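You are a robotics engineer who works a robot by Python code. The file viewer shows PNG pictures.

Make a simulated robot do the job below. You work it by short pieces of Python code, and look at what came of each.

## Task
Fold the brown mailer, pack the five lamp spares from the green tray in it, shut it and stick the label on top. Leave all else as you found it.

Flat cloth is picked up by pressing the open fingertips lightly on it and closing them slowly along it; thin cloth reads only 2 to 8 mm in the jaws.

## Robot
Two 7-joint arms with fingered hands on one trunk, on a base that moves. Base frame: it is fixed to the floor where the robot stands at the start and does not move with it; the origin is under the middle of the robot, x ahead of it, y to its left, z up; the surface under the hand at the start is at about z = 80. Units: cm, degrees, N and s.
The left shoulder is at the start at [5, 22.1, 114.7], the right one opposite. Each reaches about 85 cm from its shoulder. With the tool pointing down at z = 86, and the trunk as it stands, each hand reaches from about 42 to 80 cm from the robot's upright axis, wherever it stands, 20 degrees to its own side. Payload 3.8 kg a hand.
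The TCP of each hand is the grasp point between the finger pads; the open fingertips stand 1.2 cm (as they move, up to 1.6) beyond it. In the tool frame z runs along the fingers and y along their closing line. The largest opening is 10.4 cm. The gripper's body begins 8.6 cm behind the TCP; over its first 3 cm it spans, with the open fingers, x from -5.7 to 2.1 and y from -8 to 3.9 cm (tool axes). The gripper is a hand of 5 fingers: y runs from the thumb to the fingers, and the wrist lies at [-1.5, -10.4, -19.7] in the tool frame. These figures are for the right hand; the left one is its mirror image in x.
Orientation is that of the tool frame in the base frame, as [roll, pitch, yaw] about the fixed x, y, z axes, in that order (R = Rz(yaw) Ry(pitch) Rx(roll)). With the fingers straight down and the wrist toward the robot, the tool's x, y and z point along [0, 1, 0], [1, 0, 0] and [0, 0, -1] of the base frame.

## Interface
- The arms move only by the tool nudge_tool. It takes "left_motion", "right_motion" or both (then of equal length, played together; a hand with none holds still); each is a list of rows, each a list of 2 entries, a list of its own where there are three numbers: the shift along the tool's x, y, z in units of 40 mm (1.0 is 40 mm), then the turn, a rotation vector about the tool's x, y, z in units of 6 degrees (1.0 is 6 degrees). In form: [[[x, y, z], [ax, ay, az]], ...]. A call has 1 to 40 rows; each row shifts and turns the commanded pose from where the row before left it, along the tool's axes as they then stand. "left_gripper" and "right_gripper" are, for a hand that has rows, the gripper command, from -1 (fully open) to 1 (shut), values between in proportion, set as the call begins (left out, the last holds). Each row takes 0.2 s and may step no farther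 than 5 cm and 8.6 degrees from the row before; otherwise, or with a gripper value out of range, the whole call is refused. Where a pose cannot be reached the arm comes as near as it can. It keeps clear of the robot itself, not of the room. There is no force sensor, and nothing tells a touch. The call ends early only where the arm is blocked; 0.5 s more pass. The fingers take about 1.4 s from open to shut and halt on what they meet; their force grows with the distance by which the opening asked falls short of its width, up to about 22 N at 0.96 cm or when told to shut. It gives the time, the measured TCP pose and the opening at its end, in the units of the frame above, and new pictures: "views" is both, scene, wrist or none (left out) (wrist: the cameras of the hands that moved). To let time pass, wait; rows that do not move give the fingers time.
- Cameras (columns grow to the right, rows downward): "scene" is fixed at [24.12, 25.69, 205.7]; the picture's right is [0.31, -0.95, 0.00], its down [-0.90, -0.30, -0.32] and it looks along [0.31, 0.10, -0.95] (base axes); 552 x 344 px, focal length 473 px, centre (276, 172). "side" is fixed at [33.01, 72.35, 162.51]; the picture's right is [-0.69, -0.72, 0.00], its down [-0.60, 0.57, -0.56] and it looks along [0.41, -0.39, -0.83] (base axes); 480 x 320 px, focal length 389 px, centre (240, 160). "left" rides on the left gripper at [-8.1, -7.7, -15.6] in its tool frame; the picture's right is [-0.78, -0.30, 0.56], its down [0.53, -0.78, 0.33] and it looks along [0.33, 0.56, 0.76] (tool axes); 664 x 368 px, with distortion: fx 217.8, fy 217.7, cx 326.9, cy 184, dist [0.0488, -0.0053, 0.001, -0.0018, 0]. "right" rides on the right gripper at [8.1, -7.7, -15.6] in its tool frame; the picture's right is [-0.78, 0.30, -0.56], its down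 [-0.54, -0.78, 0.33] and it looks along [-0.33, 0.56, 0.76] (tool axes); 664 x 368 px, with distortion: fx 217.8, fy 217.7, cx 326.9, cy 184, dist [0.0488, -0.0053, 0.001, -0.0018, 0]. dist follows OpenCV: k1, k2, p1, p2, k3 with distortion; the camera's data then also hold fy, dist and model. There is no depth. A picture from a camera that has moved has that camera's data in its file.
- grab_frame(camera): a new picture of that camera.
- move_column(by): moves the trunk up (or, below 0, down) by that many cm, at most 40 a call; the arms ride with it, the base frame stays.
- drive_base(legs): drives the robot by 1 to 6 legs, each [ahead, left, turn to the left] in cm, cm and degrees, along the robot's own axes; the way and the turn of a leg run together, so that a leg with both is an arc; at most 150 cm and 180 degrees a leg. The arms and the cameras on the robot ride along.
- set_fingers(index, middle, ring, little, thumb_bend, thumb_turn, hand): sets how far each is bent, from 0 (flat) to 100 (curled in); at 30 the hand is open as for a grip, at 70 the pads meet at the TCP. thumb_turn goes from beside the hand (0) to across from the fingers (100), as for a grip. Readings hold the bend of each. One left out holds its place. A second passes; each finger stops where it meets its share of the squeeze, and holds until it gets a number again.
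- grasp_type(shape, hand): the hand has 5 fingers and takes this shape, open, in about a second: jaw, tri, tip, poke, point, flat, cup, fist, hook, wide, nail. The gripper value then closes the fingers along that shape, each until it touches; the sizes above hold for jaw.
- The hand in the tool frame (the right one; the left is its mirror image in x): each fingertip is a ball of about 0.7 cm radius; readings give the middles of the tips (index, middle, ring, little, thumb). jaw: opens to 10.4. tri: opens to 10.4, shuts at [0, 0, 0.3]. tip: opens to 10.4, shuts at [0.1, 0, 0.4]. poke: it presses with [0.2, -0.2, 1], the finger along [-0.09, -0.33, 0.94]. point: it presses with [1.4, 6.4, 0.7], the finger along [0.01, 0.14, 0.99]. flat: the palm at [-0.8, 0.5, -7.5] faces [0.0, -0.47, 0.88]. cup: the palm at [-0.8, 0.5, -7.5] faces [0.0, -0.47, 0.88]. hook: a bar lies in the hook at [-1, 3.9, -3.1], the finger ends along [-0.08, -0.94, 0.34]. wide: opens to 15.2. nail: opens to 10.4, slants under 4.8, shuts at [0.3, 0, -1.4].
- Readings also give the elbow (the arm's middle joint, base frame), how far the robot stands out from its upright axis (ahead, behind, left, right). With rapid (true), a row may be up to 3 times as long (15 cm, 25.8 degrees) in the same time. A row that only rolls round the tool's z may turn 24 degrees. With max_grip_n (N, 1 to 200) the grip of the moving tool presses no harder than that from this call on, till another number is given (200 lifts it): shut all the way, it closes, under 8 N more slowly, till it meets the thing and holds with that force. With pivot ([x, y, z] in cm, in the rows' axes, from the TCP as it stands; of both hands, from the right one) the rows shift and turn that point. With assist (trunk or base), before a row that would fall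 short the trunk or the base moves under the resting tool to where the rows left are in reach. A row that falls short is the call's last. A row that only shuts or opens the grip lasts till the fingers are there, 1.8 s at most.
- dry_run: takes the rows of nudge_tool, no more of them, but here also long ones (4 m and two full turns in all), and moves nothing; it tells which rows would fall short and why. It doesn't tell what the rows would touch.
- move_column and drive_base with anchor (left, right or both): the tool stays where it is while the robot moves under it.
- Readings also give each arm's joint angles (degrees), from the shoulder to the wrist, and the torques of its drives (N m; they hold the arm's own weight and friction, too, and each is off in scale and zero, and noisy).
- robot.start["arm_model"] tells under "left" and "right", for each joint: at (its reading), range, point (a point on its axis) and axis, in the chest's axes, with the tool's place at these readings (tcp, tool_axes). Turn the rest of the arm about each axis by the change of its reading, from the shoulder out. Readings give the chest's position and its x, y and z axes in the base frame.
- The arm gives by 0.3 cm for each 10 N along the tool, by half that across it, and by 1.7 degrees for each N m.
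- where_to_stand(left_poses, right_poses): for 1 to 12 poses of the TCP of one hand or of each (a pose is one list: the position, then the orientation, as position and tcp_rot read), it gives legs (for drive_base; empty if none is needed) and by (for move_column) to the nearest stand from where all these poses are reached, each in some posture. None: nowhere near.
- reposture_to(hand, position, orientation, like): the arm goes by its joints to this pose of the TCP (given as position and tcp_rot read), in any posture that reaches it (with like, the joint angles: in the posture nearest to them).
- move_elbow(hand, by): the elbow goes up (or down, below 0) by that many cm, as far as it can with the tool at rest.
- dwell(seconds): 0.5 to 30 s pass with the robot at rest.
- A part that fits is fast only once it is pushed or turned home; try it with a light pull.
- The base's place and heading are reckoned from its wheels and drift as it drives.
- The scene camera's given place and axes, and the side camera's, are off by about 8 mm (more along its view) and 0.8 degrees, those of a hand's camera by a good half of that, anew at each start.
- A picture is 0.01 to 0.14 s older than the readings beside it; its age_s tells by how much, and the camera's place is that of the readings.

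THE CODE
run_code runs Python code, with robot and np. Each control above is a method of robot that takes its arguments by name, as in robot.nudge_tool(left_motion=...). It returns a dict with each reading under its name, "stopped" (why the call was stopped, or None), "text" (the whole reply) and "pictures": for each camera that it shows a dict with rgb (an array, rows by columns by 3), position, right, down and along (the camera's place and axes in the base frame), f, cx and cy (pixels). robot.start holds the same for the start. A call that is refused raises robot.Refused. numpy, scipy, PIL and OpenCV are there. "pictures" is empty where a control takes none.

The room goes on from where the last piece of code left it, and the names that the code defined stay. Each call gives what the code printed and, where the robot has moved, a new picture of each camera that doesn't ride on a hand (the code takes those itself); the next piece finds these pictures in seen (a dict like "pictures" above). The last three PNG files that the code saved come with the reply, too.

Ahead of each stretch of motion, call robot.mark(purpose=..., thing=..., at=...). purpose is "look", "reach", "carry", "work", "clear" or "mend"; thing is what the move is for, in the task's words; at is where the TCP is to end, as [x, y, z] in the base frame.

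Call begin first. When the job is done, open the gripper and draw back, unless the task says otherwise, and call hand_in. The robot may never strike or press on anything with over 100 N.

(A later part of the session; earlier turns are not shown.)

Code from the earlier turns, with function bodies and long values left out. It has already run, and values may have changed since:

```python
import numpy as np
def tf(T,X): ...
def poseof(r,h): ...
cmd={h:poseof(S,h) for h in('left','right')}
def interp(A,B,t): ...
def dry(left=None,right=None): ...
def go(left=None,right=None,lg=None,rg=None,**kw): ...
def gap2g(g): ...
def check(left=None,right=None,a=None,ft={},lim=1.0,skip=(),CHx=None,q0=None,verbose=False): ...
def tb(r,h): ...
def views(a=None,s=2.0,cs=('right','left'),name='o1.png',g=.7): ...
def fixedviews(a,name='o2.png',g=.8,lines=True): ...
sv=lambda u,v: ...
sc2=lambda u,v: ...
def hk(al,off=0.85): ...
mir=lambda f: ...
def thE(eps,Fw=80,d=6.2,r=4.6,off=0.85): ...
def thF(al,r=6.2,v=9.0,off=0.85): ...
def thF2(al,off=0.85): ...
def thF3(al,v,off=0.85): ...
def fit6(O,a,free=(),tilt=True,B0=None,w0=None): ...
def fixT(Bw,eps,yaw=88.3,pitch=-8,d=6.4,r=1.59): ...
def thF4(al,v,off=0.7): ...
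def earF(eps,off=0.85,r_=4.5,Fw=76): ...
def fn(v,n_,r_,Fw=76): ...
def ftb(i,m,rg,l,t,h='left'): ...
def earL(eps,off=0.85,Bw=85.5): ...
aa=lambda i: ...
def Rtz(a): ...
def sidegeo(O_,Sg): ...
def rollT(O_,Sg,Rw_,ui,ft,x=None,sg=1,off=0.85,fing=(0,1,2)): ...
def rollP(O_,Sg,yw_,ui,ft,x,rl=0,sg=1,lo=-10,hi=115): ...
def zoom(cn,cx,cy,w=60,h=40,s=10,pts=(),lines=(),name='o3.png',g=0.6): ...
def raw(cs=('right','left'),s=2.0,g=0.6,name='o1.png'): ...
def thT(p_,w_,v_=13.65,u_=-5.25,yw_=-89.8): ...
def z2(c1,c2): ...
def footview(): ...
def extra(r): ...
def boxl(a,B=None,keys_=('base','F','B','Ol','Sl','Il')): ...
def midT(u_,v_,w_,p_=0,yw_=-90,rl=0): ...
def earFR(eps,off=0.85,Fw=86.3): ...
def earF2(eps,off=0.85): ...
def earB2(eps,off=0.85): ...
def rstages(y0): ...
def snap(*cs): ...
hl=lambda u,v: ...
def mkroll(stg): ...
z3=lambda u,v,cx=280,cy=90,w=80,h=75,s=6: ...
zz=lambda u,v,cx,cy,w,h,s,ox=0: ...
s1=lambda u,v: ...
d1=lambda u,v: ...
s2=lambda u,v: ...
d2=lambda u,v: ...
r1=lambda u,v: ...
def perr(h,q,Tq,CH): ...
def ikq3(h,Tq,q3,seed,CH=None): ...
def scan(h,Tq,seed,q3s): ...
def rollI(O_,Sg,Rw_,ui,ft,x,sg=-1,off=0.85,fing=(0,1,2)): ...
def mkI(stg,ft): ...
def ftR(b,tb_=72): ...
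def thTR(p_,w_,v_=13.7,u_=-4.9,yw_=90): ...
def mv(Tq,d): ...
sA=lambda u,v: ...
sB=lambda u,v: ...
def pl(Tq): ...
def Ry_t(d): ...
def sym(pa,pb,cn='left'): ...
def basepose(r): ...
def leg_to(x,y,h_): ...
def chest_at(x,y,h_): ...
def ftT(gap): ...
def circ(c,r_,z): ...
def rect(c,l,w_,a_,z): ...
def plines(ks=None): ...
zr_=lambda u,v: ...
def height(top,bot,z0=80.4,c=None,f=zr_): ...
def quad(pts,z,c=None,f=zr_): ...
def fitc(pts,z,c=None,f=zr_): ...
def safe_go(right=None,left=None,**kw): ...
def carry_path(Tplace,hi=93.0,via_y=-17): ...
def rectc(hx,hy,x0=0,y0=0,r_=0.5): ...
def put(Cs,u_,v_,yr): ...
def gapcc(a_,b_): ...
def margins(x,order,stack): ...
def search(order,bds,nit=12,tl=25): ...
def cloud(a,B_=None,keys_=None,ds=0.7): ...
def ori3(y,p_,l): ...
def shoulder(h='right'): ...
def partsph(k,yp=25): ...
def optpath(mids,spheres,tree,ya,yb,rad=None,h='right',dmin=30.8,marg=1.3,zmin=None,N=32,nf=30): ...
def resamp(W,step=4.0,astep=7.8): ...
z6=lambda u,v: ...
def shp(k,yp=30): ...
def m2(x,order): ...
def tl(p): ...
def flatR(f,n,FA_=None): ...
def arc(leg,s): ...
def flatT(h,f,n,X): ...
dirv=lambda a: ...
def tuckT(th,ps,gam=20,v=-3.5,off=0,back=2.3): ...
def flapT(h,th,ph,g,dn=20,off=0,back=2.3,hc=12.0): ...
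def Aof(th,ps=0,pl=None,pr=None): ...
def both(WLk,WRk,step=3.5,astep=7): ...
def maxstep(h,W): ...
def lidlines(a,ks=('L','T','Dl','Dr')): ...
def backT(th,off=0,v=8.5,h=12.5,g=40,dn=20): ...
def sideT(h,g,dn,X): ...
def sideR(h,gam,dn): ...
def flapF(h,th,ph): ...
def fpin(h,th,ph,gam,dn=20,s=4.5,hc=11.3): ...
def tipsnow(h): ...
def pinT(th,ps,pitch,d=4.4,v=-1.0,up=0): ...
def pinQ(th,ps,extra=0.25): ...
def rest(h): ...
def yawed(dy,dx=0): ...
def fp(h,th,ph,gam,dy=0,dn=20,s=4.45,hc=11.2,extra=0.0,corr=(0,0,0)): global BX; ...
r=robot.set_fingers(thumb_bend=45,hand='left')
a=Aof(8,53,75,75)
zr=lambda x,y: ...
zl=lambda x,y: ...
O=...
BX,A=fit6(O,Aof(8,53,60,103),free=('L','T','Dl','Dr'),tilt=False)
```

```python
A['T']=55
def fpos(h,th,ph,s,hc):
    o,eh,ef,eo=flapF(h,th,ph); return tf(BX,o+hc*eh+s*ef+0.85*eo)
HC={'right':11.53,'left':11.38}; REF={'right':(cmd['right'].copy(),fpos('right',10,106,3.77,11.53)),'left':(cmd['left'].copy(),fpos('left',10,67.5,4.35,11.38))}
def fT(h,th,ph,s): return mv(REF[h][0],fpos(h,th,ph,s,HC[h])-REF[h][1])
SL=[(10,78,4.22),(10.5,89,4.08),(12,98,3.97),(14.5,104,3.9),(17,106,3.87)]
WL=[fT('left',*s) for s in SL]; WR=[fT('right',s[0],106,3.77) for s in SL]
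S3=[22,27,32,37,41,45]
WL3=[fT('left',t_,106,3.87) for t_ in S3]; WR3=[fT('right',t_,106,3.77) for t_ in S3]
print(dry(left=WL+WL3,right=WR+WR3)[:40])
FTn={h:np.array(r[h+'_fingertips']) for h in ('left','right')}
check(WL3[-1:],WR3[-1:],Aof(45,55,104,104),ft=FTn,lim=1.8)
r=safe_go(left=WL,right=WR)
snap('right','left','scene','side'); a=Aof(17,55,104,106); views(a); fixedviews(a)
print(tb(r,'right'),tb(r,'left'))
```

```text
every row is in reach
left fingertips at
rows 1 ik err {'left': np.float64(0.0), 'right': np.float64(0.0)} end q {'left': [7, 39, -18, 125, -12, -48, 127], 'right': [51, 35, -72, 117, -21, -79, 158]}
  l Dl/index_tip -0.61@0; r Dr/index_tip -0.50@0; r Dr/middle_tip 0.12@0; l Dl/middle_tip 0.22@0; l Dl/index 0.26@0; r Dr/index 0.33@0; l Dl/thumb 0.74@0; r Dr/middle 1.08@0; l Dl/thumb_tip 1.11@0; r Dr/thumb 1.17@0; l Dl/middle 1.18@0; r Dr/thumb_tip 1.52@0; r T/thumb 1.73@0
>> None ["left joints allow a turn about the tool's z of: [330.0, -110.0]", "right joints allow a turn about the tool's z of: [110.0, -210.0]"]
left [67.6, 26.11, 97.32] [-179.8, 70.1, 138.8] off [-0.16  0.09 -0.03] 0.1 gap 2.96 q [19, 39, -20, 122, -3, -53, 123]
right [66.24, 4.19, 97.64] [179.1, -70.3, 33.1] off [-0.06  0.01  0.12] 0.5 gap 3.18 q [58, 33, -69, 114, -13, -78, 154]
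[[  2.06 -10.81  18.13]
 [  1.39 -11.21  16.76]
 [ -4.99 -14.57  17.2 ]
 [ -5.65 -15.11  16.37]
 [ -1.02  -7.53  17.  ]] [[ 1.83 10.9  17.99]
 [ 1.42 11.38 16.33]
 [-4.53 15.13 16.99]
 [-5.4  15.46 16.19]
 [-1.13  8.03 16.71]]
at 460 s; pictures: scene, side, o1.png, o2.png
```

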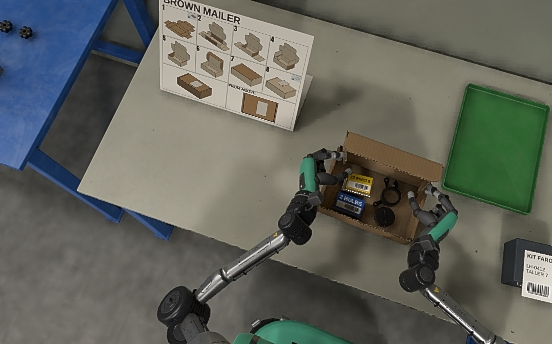

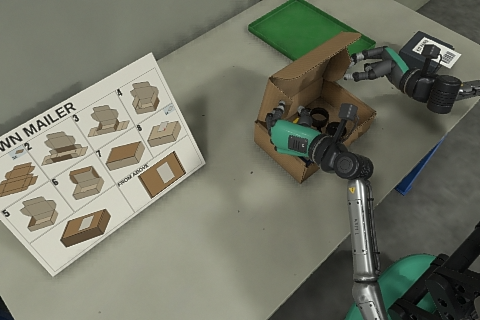

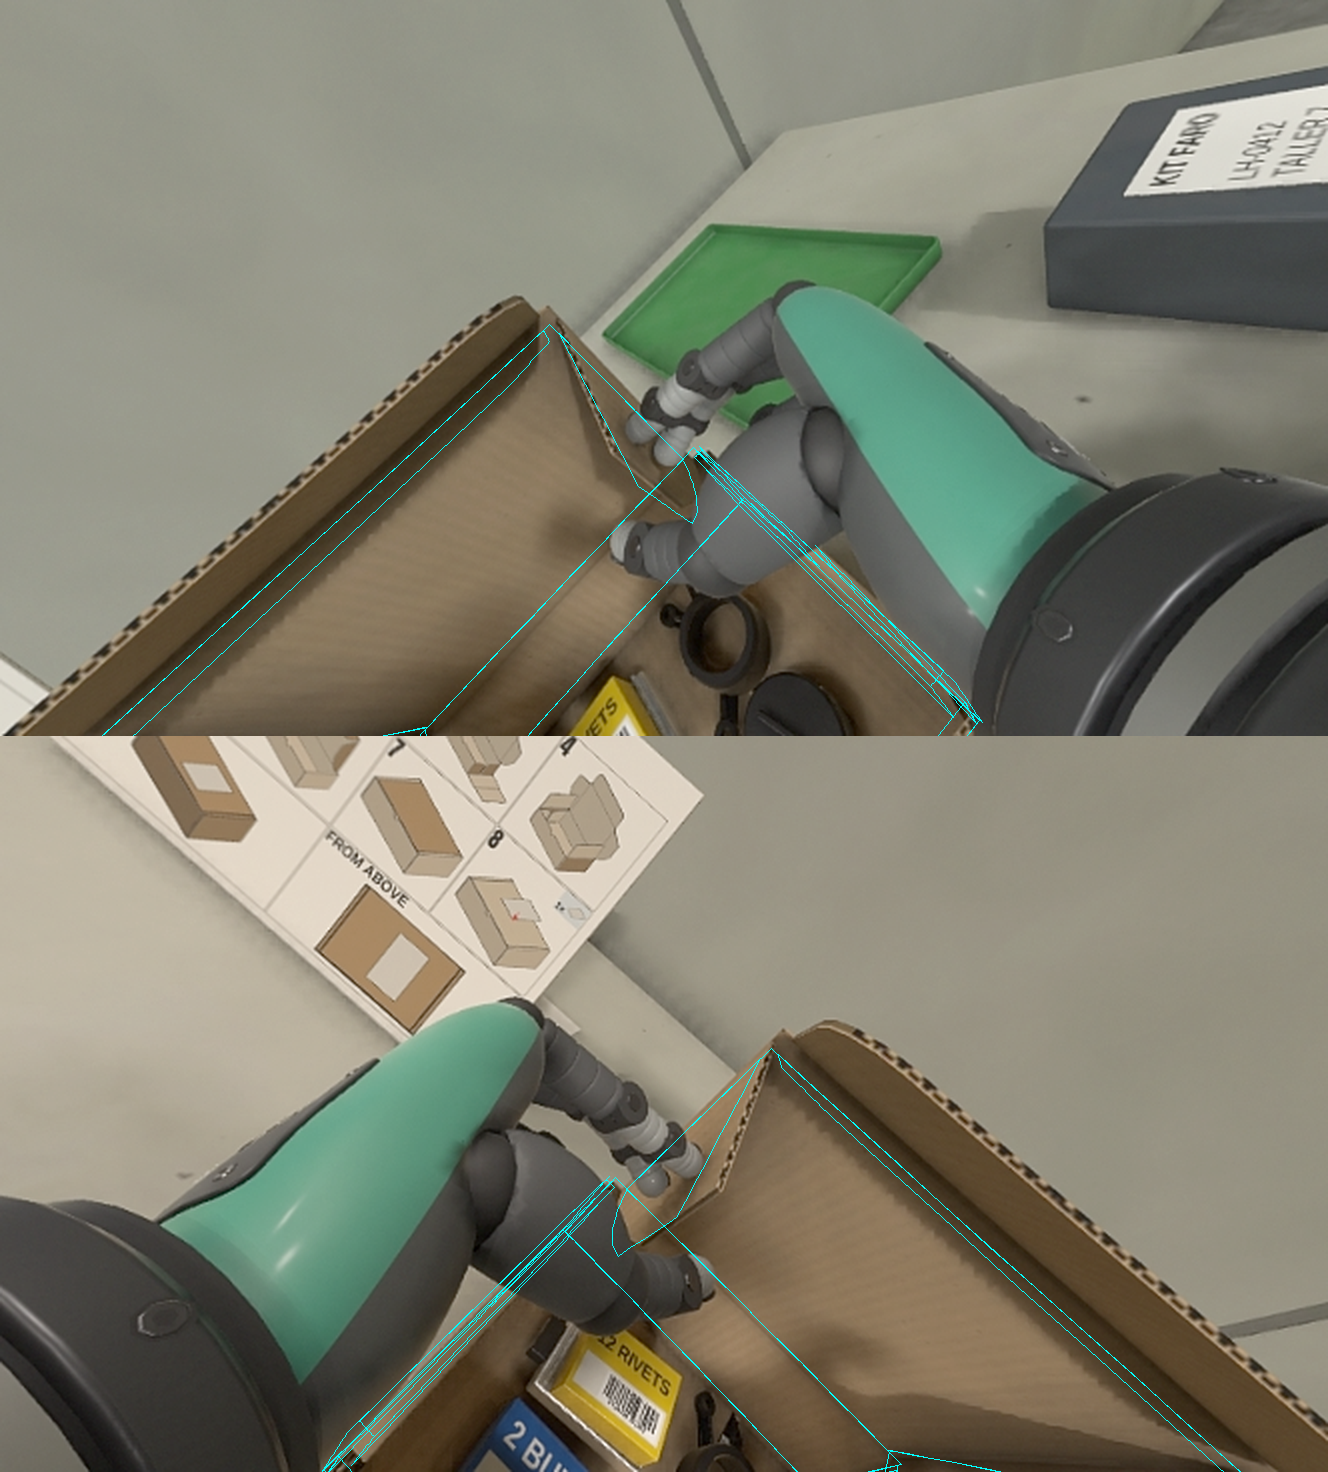

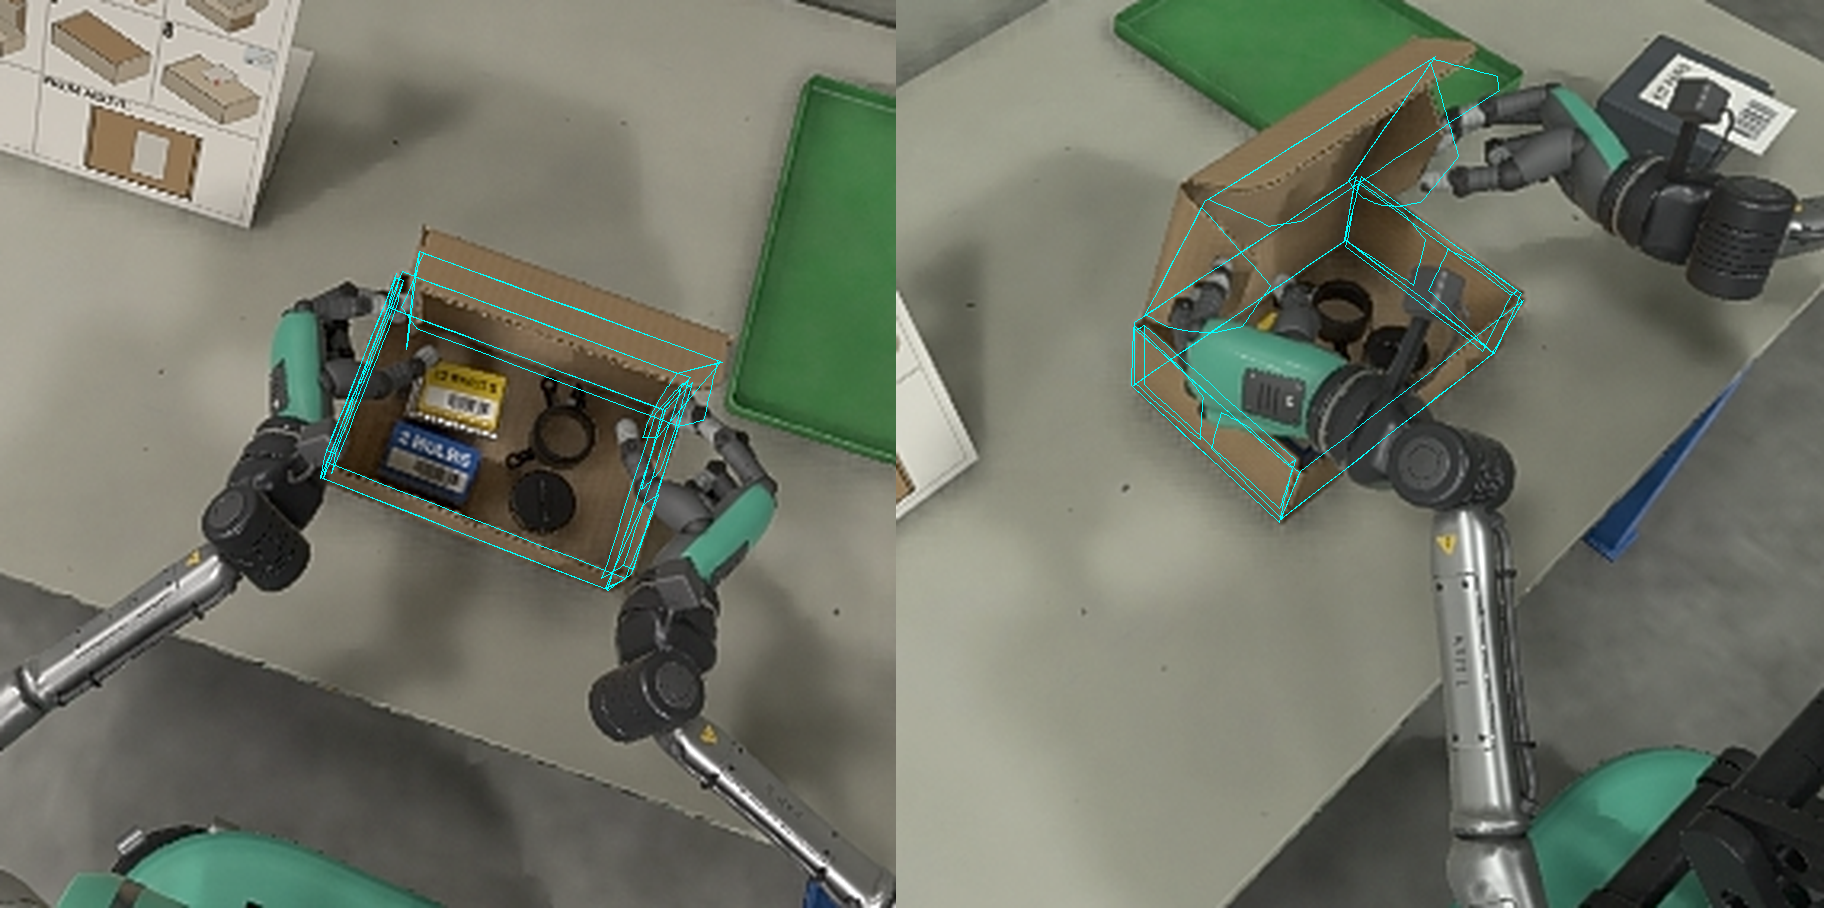

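```python
PPf={'right':np.array([0,-0.25,0.3]),'left':np.array([0,-0.25,0.3])}; BX0=BX.copy()
EO={'left':np.array([0.14,-0.05,0.0]),'right':np.array([0.08,0.05,-0.1])}
G=68
Tq={h:fp(h,7,68,G,s=4.3,hc=11.2) for h in ('left','right')}
ss=(0.15,0.35,0.58,0.8,1.0)
WA={h:[interp(cmd[h],Tq[h],s) for s in ss] for h in ('left','right')}
SB=[(8,78),(10,87),(14,93),(19,95),(25,95),(31,95),(37,95),(43,95)]
WB={h:[fp(h,t_,p_,G,s=4.3,hc=11.2) for t_,p_ in SB] for h in ('left','right')}
print(dry(left=WA['left']+WB['left'],right=WA['right']+WB['right'])[:400])
ftp={'right':ftT(0.1),'left':ftT(0.1)*[-1,1,1]}
check(WB['left'][-1:],WB['right'][-1:],Aof(43,55,92,92),ft=ftp,lim=2.5)
for h in ('left','right'): print(h,np.round(tf(np.linalg.inv(BX),tf(WB[h][-1],np.array([1.5 if h=='left' else -1.5,-10.4,-19.7]))),1), np.round(BX[:3,:3].T@(Tq[h][:3,3]-cmd[h][:3,3]),1))
```

```text
every row is in reach
left fingertips at the last pose, as now bent (base frame): [[65.3, 26.5, 94.1], [64.6, 26.8, 92.4], [58.0, 29.2, 93.0], [57.1, 29.3, 92.2], [62.9, 22.9, 92.8]]
right fingertips at the last pose, as now bent (base frame): [[63.9, 3.6, 93.7], [63.2, 3.5, 92.3], [56.1, 2.1, 92.9], [55.3, 1.9, 92.0], [61.9, 7.7, 92.7]]
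rows 1 ik err {'left': np.float64(0.0), 'right': np.float64(0.0)} end q {'left': [11, 27, -23, 124, -30, -65, 132], 'right': [51, 25, -72, 110, -26, -94, 159]}
  r Dr/index_tip -0.31@0; l Dl/index_tip -0.30@0; r Dr/middle_tip -0.05@0; l Dl/middle_tip -0.04@0; l Dl/thumb_tip 0.03@0; r Dr/thumb_tip 0.04@0; l Dl/thumb 0.14@0; r Dr/thumb 0.15@0; r Dr/index 0.44@0; l Dl/index 0.45@0; l Dl/ring 0.84@0; r Dr/middle 0.87@0; l Dl/middle 0.88@0; r Dr/ring 0.88@0; l T/thumb 1.60@0; r T/thumb 1.71@0; l Dl/little 1.72@0; r Dr/little 1.80@0; l Dl/ring_tip 2.10@0; r Dr/ring_tip 2.16@0; l L/index_tip 2.27@0; r Or/little 2.30@0; r Sr/little 2.30@0; r L/index_tip 2.38@0; r Ir/little 2.39@0; l Ol/little 2.40@0; l Sl/little 2.40@0; l Il/little 2.47@0
left [-23.5   8.9  18.2] [2.2 2.3 1.1]
right [-23.5  -8.8  18.1] [ 2.3 -2.5  0.9]
at 460 s; pictures: scene, side
```

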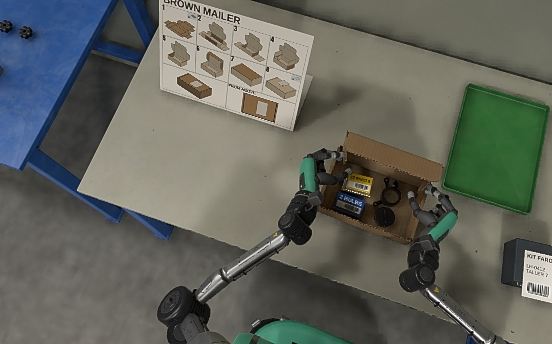

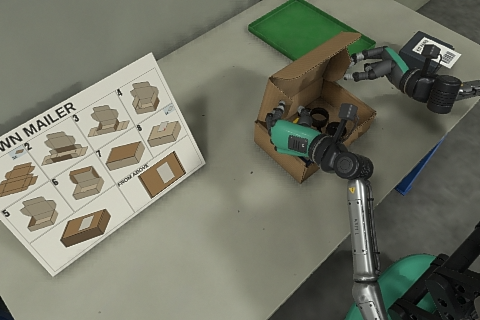

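```python
robot.mark(purpose='mend',thing='take the dust flaps in a light pinch',at=[round(float(v),1) for v in Tq['right'][:3,3]])
r=safe_go(left=WA['left'],right=WA['right'],lg=gap2g(3.4),rg=gap2g(3.4))
snap('right','left','scene','side'); a=Aof(7,55,62,62); views(a); fixedviews(a)
print(r['right_fingertips'],r['left_fingertips'])
```

```text
>> None ["left joints allow a turn about the tool's z of: [190.0, -120.0]", "right joints allow a turn about the tool's z of: [90.0, -210.0]"]
left [69.99, 28.2, 98.41] [-179.9, 70.0, 154.6] off [-0.1   0.01 -0.06] 0.0 gap 3.52 q [25, 29, -23, 118, -19, -68, 128]
right [68.34, 1.61, 98.26] [179.1, -70.1, 19.4] off [-0.07  0.07 -0.11] 0.3 gap 3.54 q [60, 26, -68, 107, -16, -90, 156]
[[0.94, 2.34, 0.43], [-0.92, 2.57, 0.4], [-2.51, -0.64, -5.59], [-3.62, -0.83, -6.26], [0.0, -2.55, 0.29]] [[-0.77, 2.39, 0.43], [0.85, 2.49, 0.43], [2.47, -0.71, -5.45], [3.58, -0.75, -6.16], [0.0, -2.54, 0.31]]
at 461 s; pictures: scene, side, o1.png, o2.png
```

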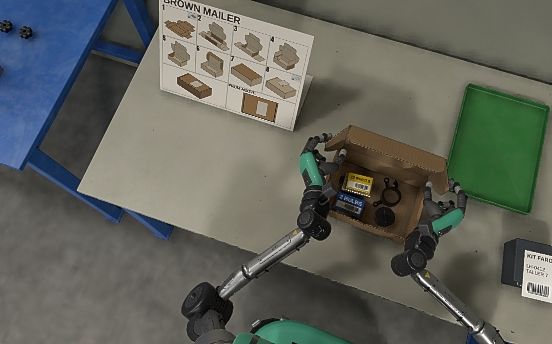

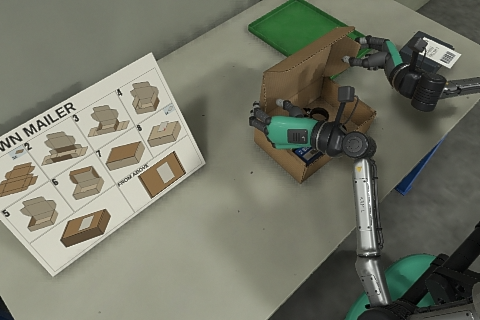

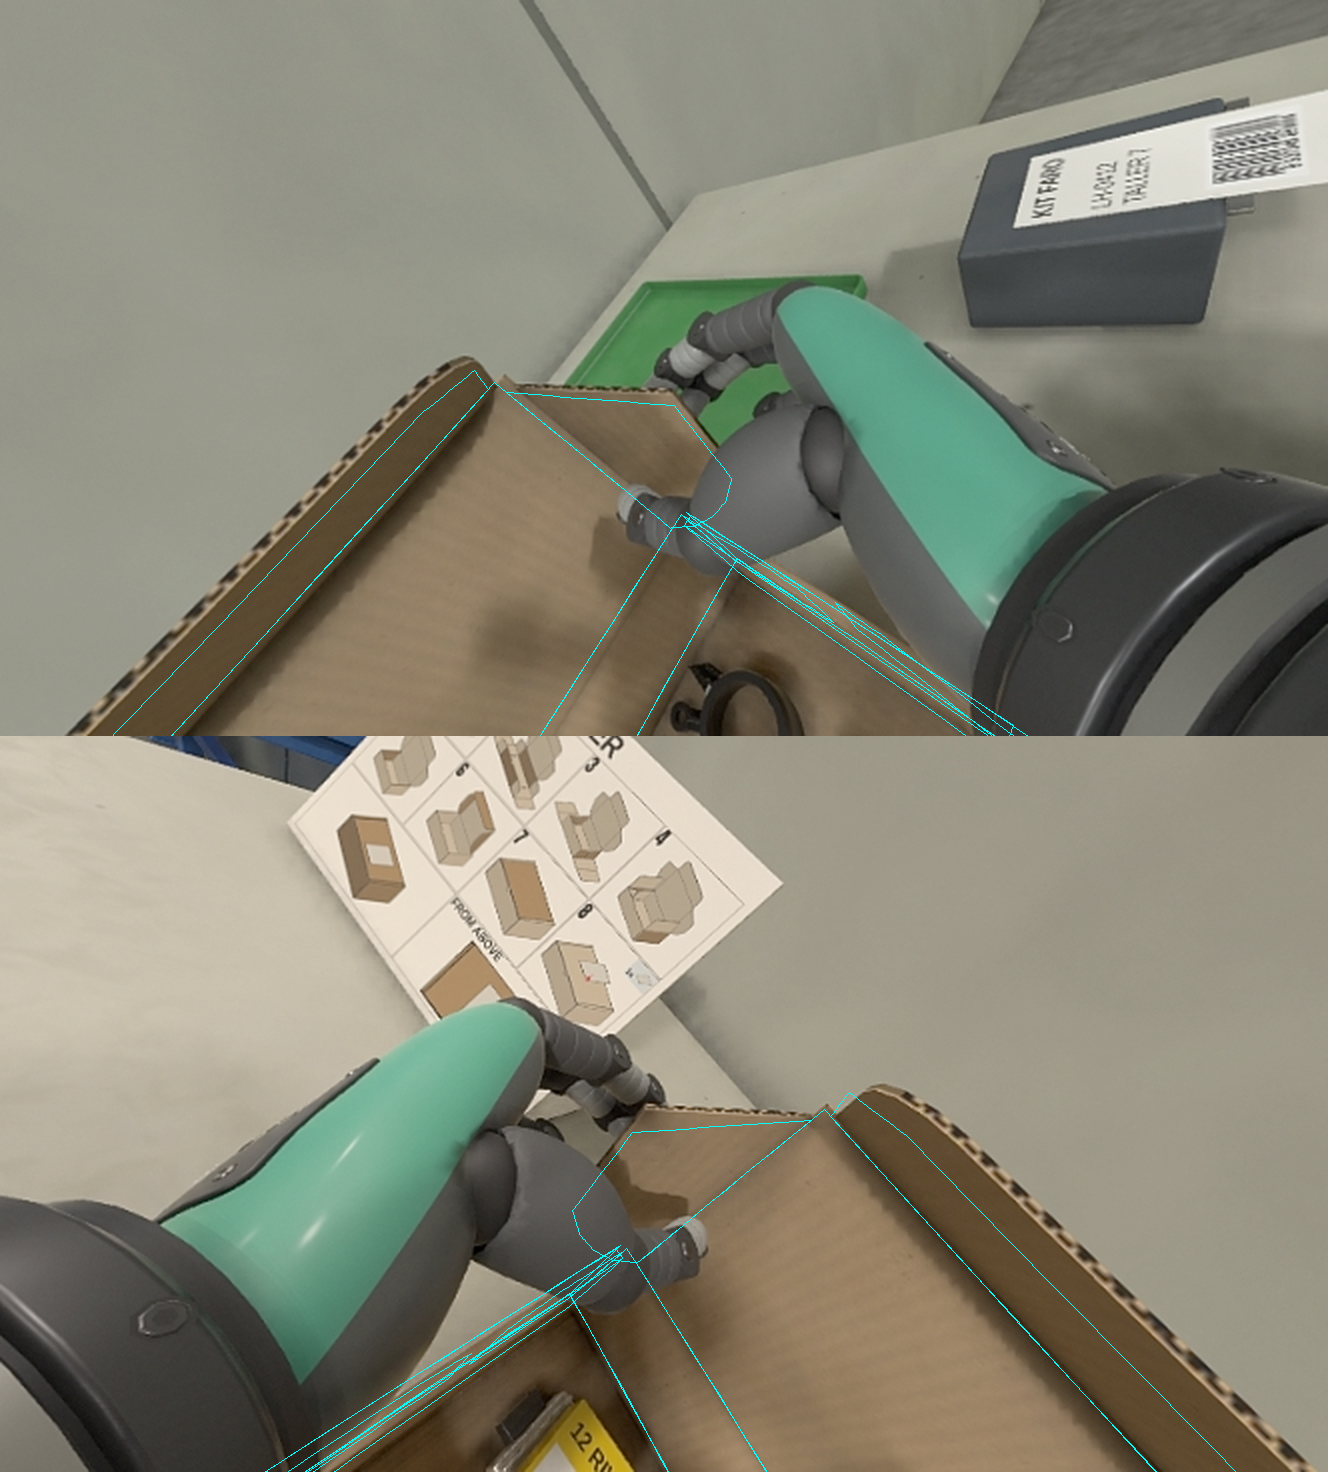

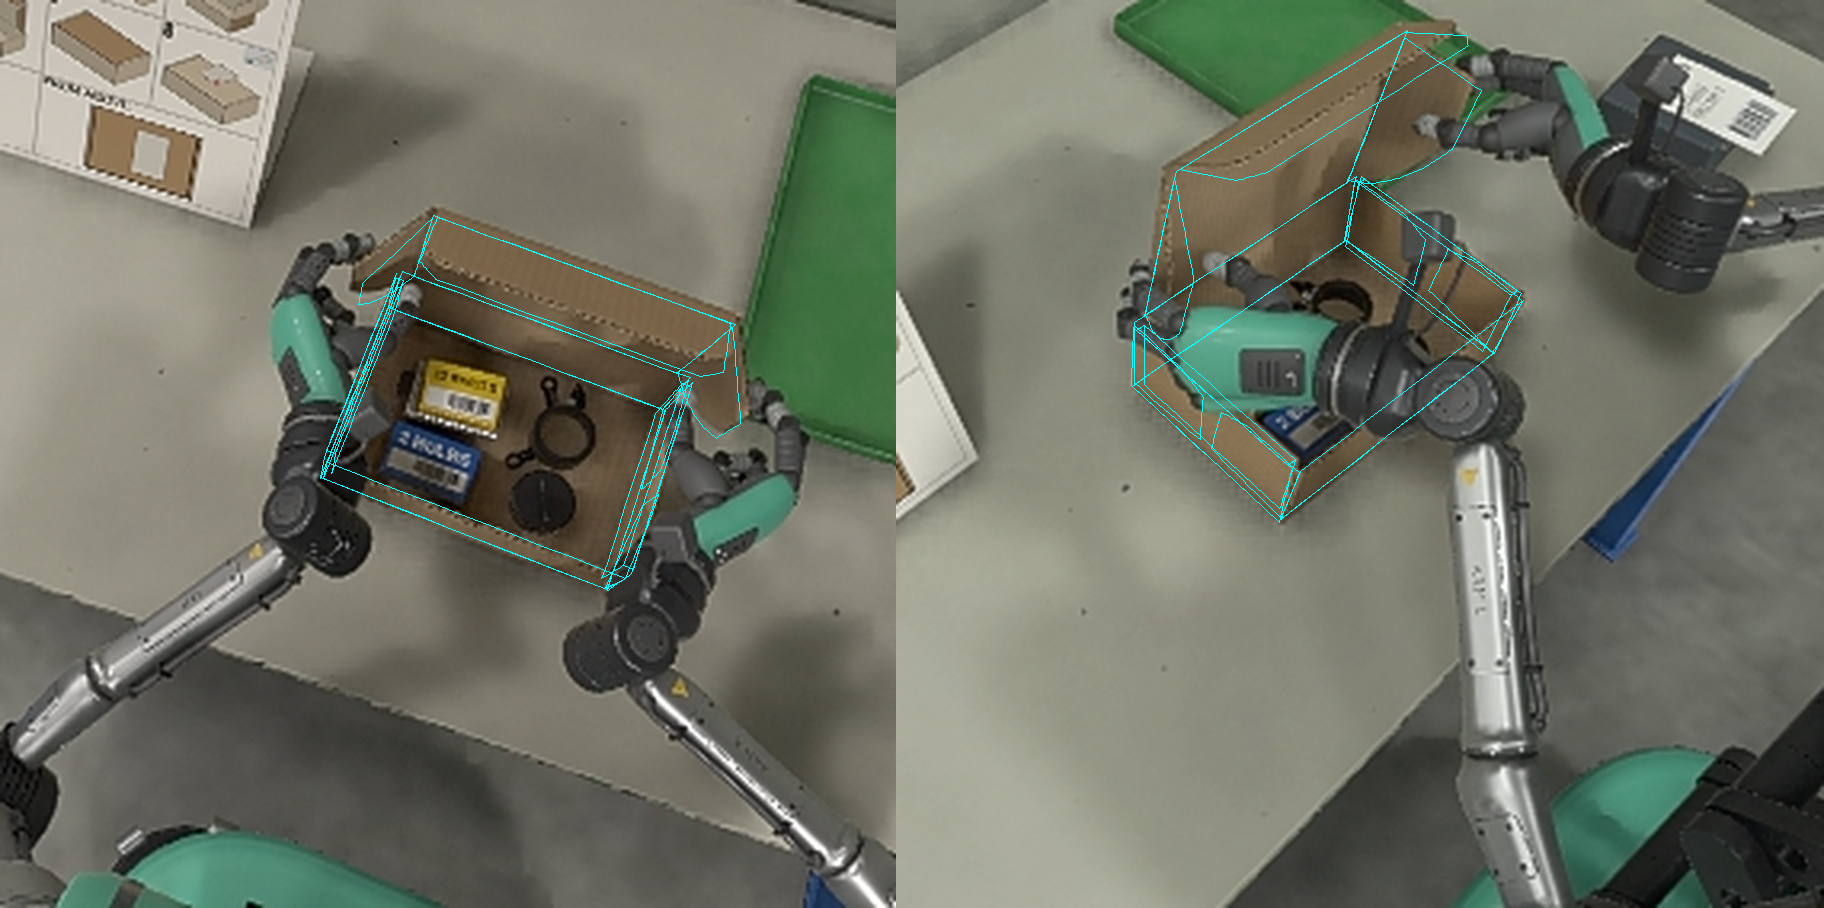

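```python
Tq={h:fp(h,5,64,G,s=4.3,hc=11.2) for h in ('left','right')}
r=go(left=[Tq['left']]*5,right=[Tq['right']]*5,lg=1,rg=1,max_grip_n=10)
print(r['right_fingertips'],r['left_fingertips'])
snap('right','left','scene','side'); a=Aof(5,55,64,64); views(a)
for h in ('left','right'):
    X=tipsnow(h); print(h,np.round(tf(np.linalg.inv(poseof(r,h)),X)[[0,1,4]],2).tolist(),np.round(tf(np.linalg.inv(BX),X)[[0,1,4]],2).tolist())
```

```text
>> None ["left joints allow a turn about the tool's z of: [190.0, -120.0]", "right joints allow a turn about the tool's z of: [100.0, -210.0]"]
left [70.45, 28.39, 98.74] [-179.9, 70.0, 154.6] off [-0.15 -0.04  0.08] 0.0 gap 0.66 q [26, 29, -23, 117, -18, -67, 127]
right [68.79, 1.23, 98.68] [179.1, -70.1, 19.4] off [-0.1  -0.01  0.12] 0.3 gap 0.47 q [60, 26, -67, 106, -16, -90, 155]
[[0.78, 0.94, 0.34], [-0.94, 0.62, 0.37], [-2.51, -0.64, -5.59], [-3.62, -0.83, -6.26], [-0.02, -1.06, 0.34]] [[-0.88, 1.01, 0.42], [0.93, 1.37, 0.45], [2.47, -0.71, -5.45], [3.78, -0.93, -6.23], [-0.09, -1.1, 0.28]]
left [[-0.86, 1.0, 0.42], [0.86, 1.37, 0.38], [0.06, -0.55, 0.24]] [[4.87, 14.25, 19.2], [4.43, 14.83, 17.6], [3.84, 12.99, 18.4]]
right [[0.71, 0.89, 0.45], [-1.0, 0.78, 0.43], [-0.07, -0.82, 0.33]] [[4.79, -14.2, 19.0], [4.19, -14.34, 17.4], [3.8, -12.76, 18.3]]
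at 463 s; pictures: scene, side, o1.png
```

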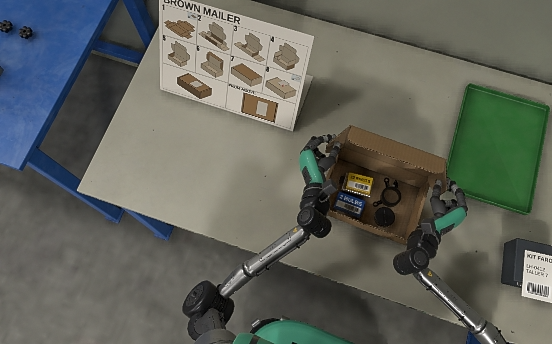

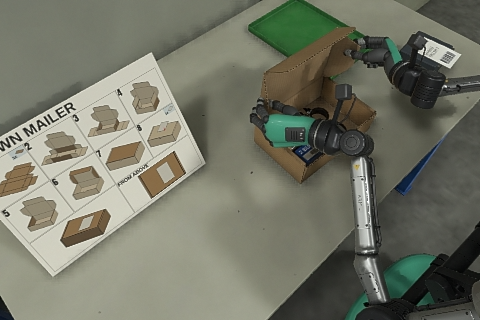

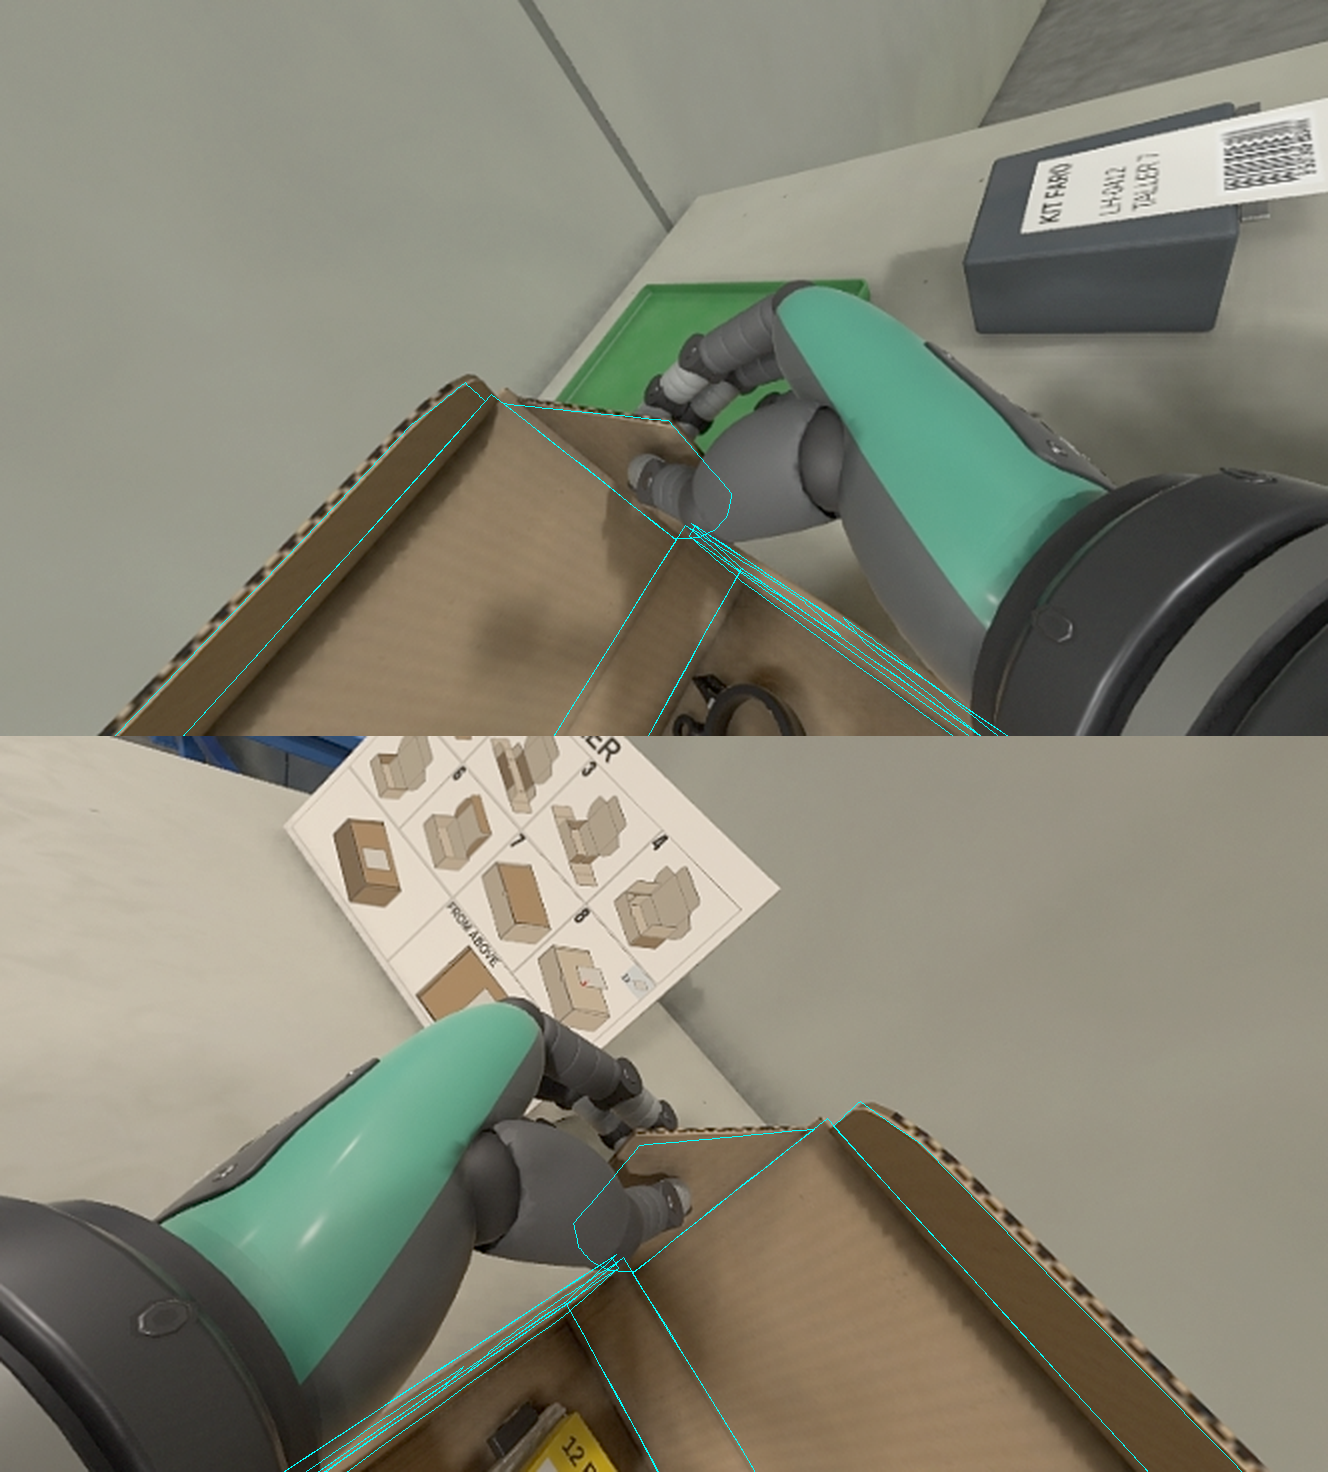

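```python
PPf={'right':np.array([0,0.0,0.38]),'left':np.array([0,0.28,0.32])}
SB=[(5.5,69),(6.5,79),(8.5,88),(12,94),(17,96)]
WB={h:[fp(h,t_,p_,G,s=4.3,hc=11.15,extra=0.05) for t_,p_ in SB] for h in ('left','right')}
robot.mark(purpose='work',thing='lower the mailer lid with its dust flaps inside',at=[round(float(v),1) for v in fp('right',43,95,G)[:3,3]])
r=safe_go(left=WB['left'],right=WB['right'])
snap('right','left','scene','side'); a=Aof(17,55,90,90); views(a); fixedviews(a)
print(r['right_fingertips'],r['left_fingertips']); print(tb(r,'right'),tb(r,'left'))
```

```text
>> None ["left joints allow a turn about the tool's z of: [160.0, -120.0]", "right joints allow a turn about the tool's z of: [90.0, -210.0]"]
left [67.5, 26.19, 97.5] [179.4, 70.4, 154.8] off [-0.2   0.41  0.29] 0.9 gap 0.31 q [22, 27, -25, 121, -25, -70, 130]
right [66.26, 3.54, 97.32] [178.5, -70.4, 19.2] off [-0.1  -0.39  0.19] 1.0 gap 0.41 q [54, 22, -66, 108, -23, -93, 154]
[[0.86, 1.08, 0.37], [-0.92, 0.94, 0.32], [-2.49, -0.55, -6.5], [-3.69, -0.62, -7.04], [0.08, -0.62, 0.19]] [[-0.91, 1.09, 0.5], [0.82, 1.02, 0.24], [2.5, -0.62, -6.47], [3.7, -0.62, -6.94], [-0.06, -0.49, 0.18]]
[[  2.16 -12.25  17.82]
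 [  1.51 -12.36  16.15]
 [ -5.51 -13.49  16.95]
 [ -6.38 -13.76  16.  ]
 [  1.14 -10.82  17.13]] [[ 2.16 11.94 17.99]
 [ 1.37 12.18 16.45]
 [-5.64 13.13 17.11]
 [-6.43 13.44 16.14]
 [ 1.05 10.68 17.29]]
at 464 s; pictures: scene, side, o1.png, o2.png
```

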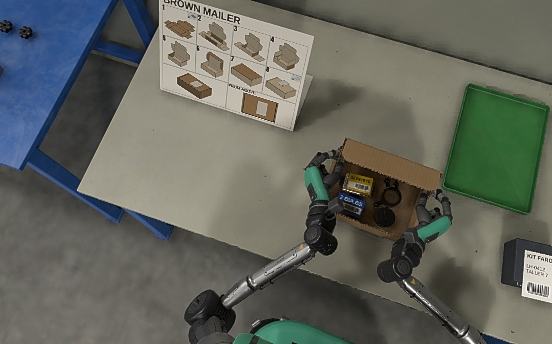

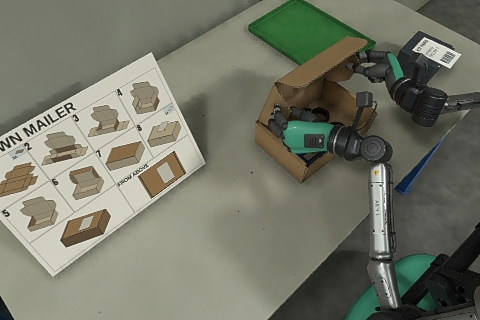

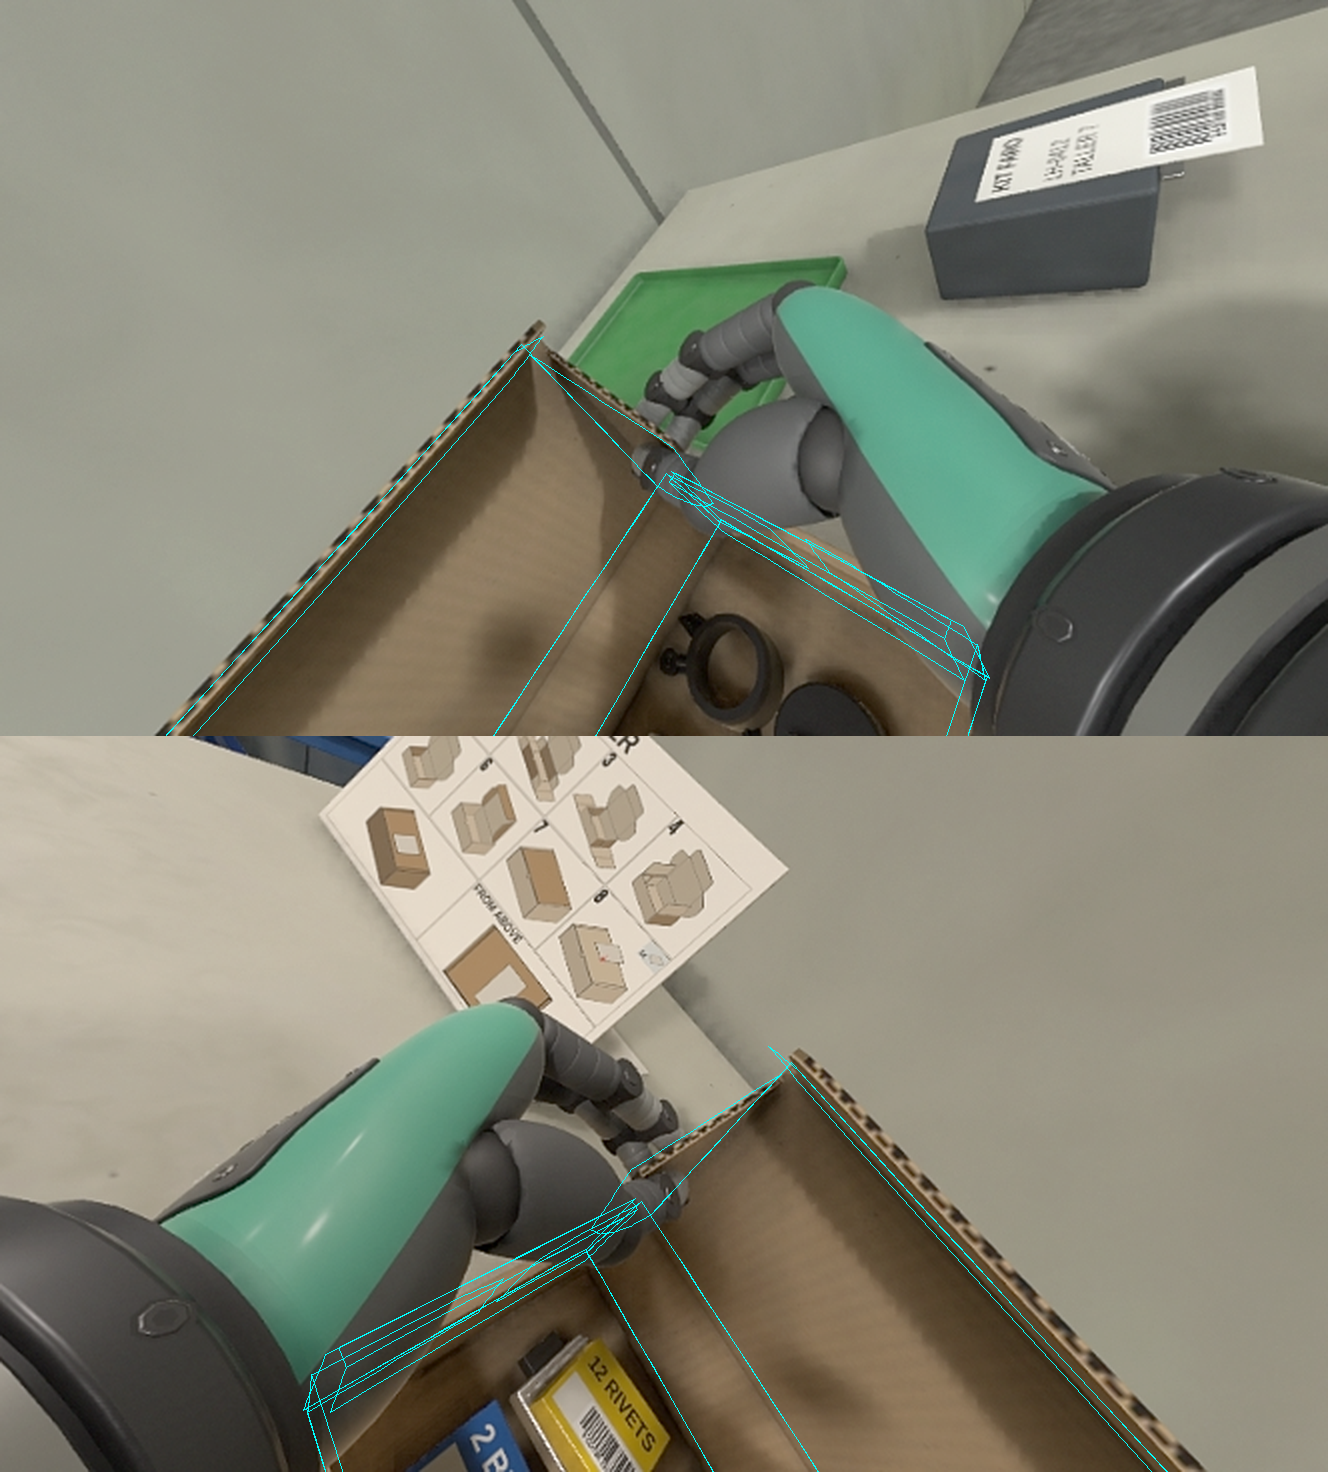

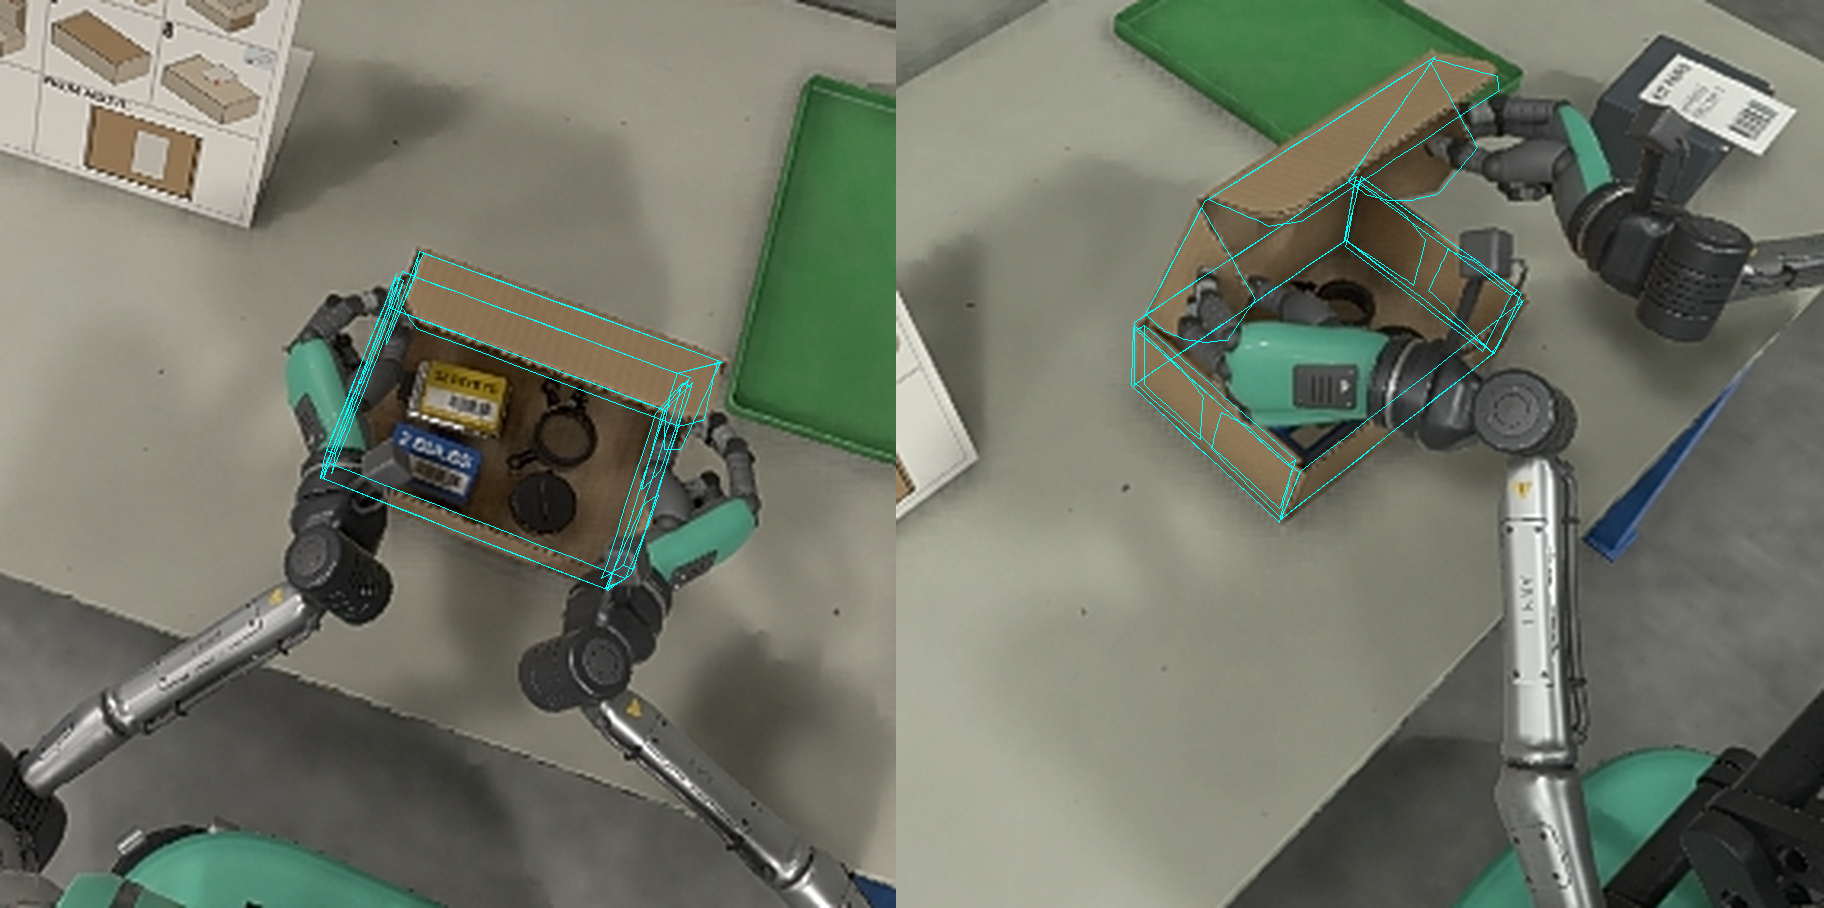

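```python
SB=[(21,98),(25,98.5),(29,98.5),(33,98.5)]
WB={h:[fp(h,t_,p_,G,s=4.3,hc=11.15,extra=0.2) for t_,p_ in SB] for h in ('left','right')}
r=safe_go(left=WB['left'],right=WB['right'])
snap('right','left','scene','side'); a=Aof(33,53,91,91); views(a); fixedviews(a)
print(r['right_fingertips'],r['left_fingertips']); print(tb(r,'right'),tb(r,'left'))
```

```text
>> None ["left joints allow a turn about the tool's z of: [150.0, -120.0]", "right joints allow a turn about the tool's z of: [80.0, -220.0]"]
left [65.05, 26.16, 95.11] [179.5, 70.6, 154.9] off [-0.35  0.43  0.43] 1.0 gap 0.27 q [16, 29, -26, 124, -29, -69, 134]
right [63.82, 4.09, 95.06] [178.7, -70.6, 19.0] off [-0.27 -0.17  0.46] 1.1 gap 0.38 q [48, 22, -66, 110, -29, -93, 154]
[[0.86, 1.08, 0.37], [-0.83, 0.88, 0.38], [-2.42, -0.35, -6.5], [-3.66, -0.62, -7.15], [0.02, -0.7, 0.18]] [[-0.87, 1.22, 0.58], [0.96, 0.98, 0.39], [2.52, -0.5, -6.47], [3.7, -0.62, -6.94], [-0.06, -0.49, 0.18]]
[[ -0.31 -11.85  15.56]
 [ -0.89 -11.87  13.96]
 [ -7.88 -13.26  14.73]
 [ -8.93 -13.39  13.78]
 [ -1.38 -10.36  14.81]] [[-0.18 11.86 15.54]
 [-1.   11.93 13.88]
 [-8.05 13.07 14.68]
 [-8.87 13.26 13.72]
 [-1.4  10.5  14.91]]
at 466 s; pictures: scene, side, o1.png, o2.png
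```

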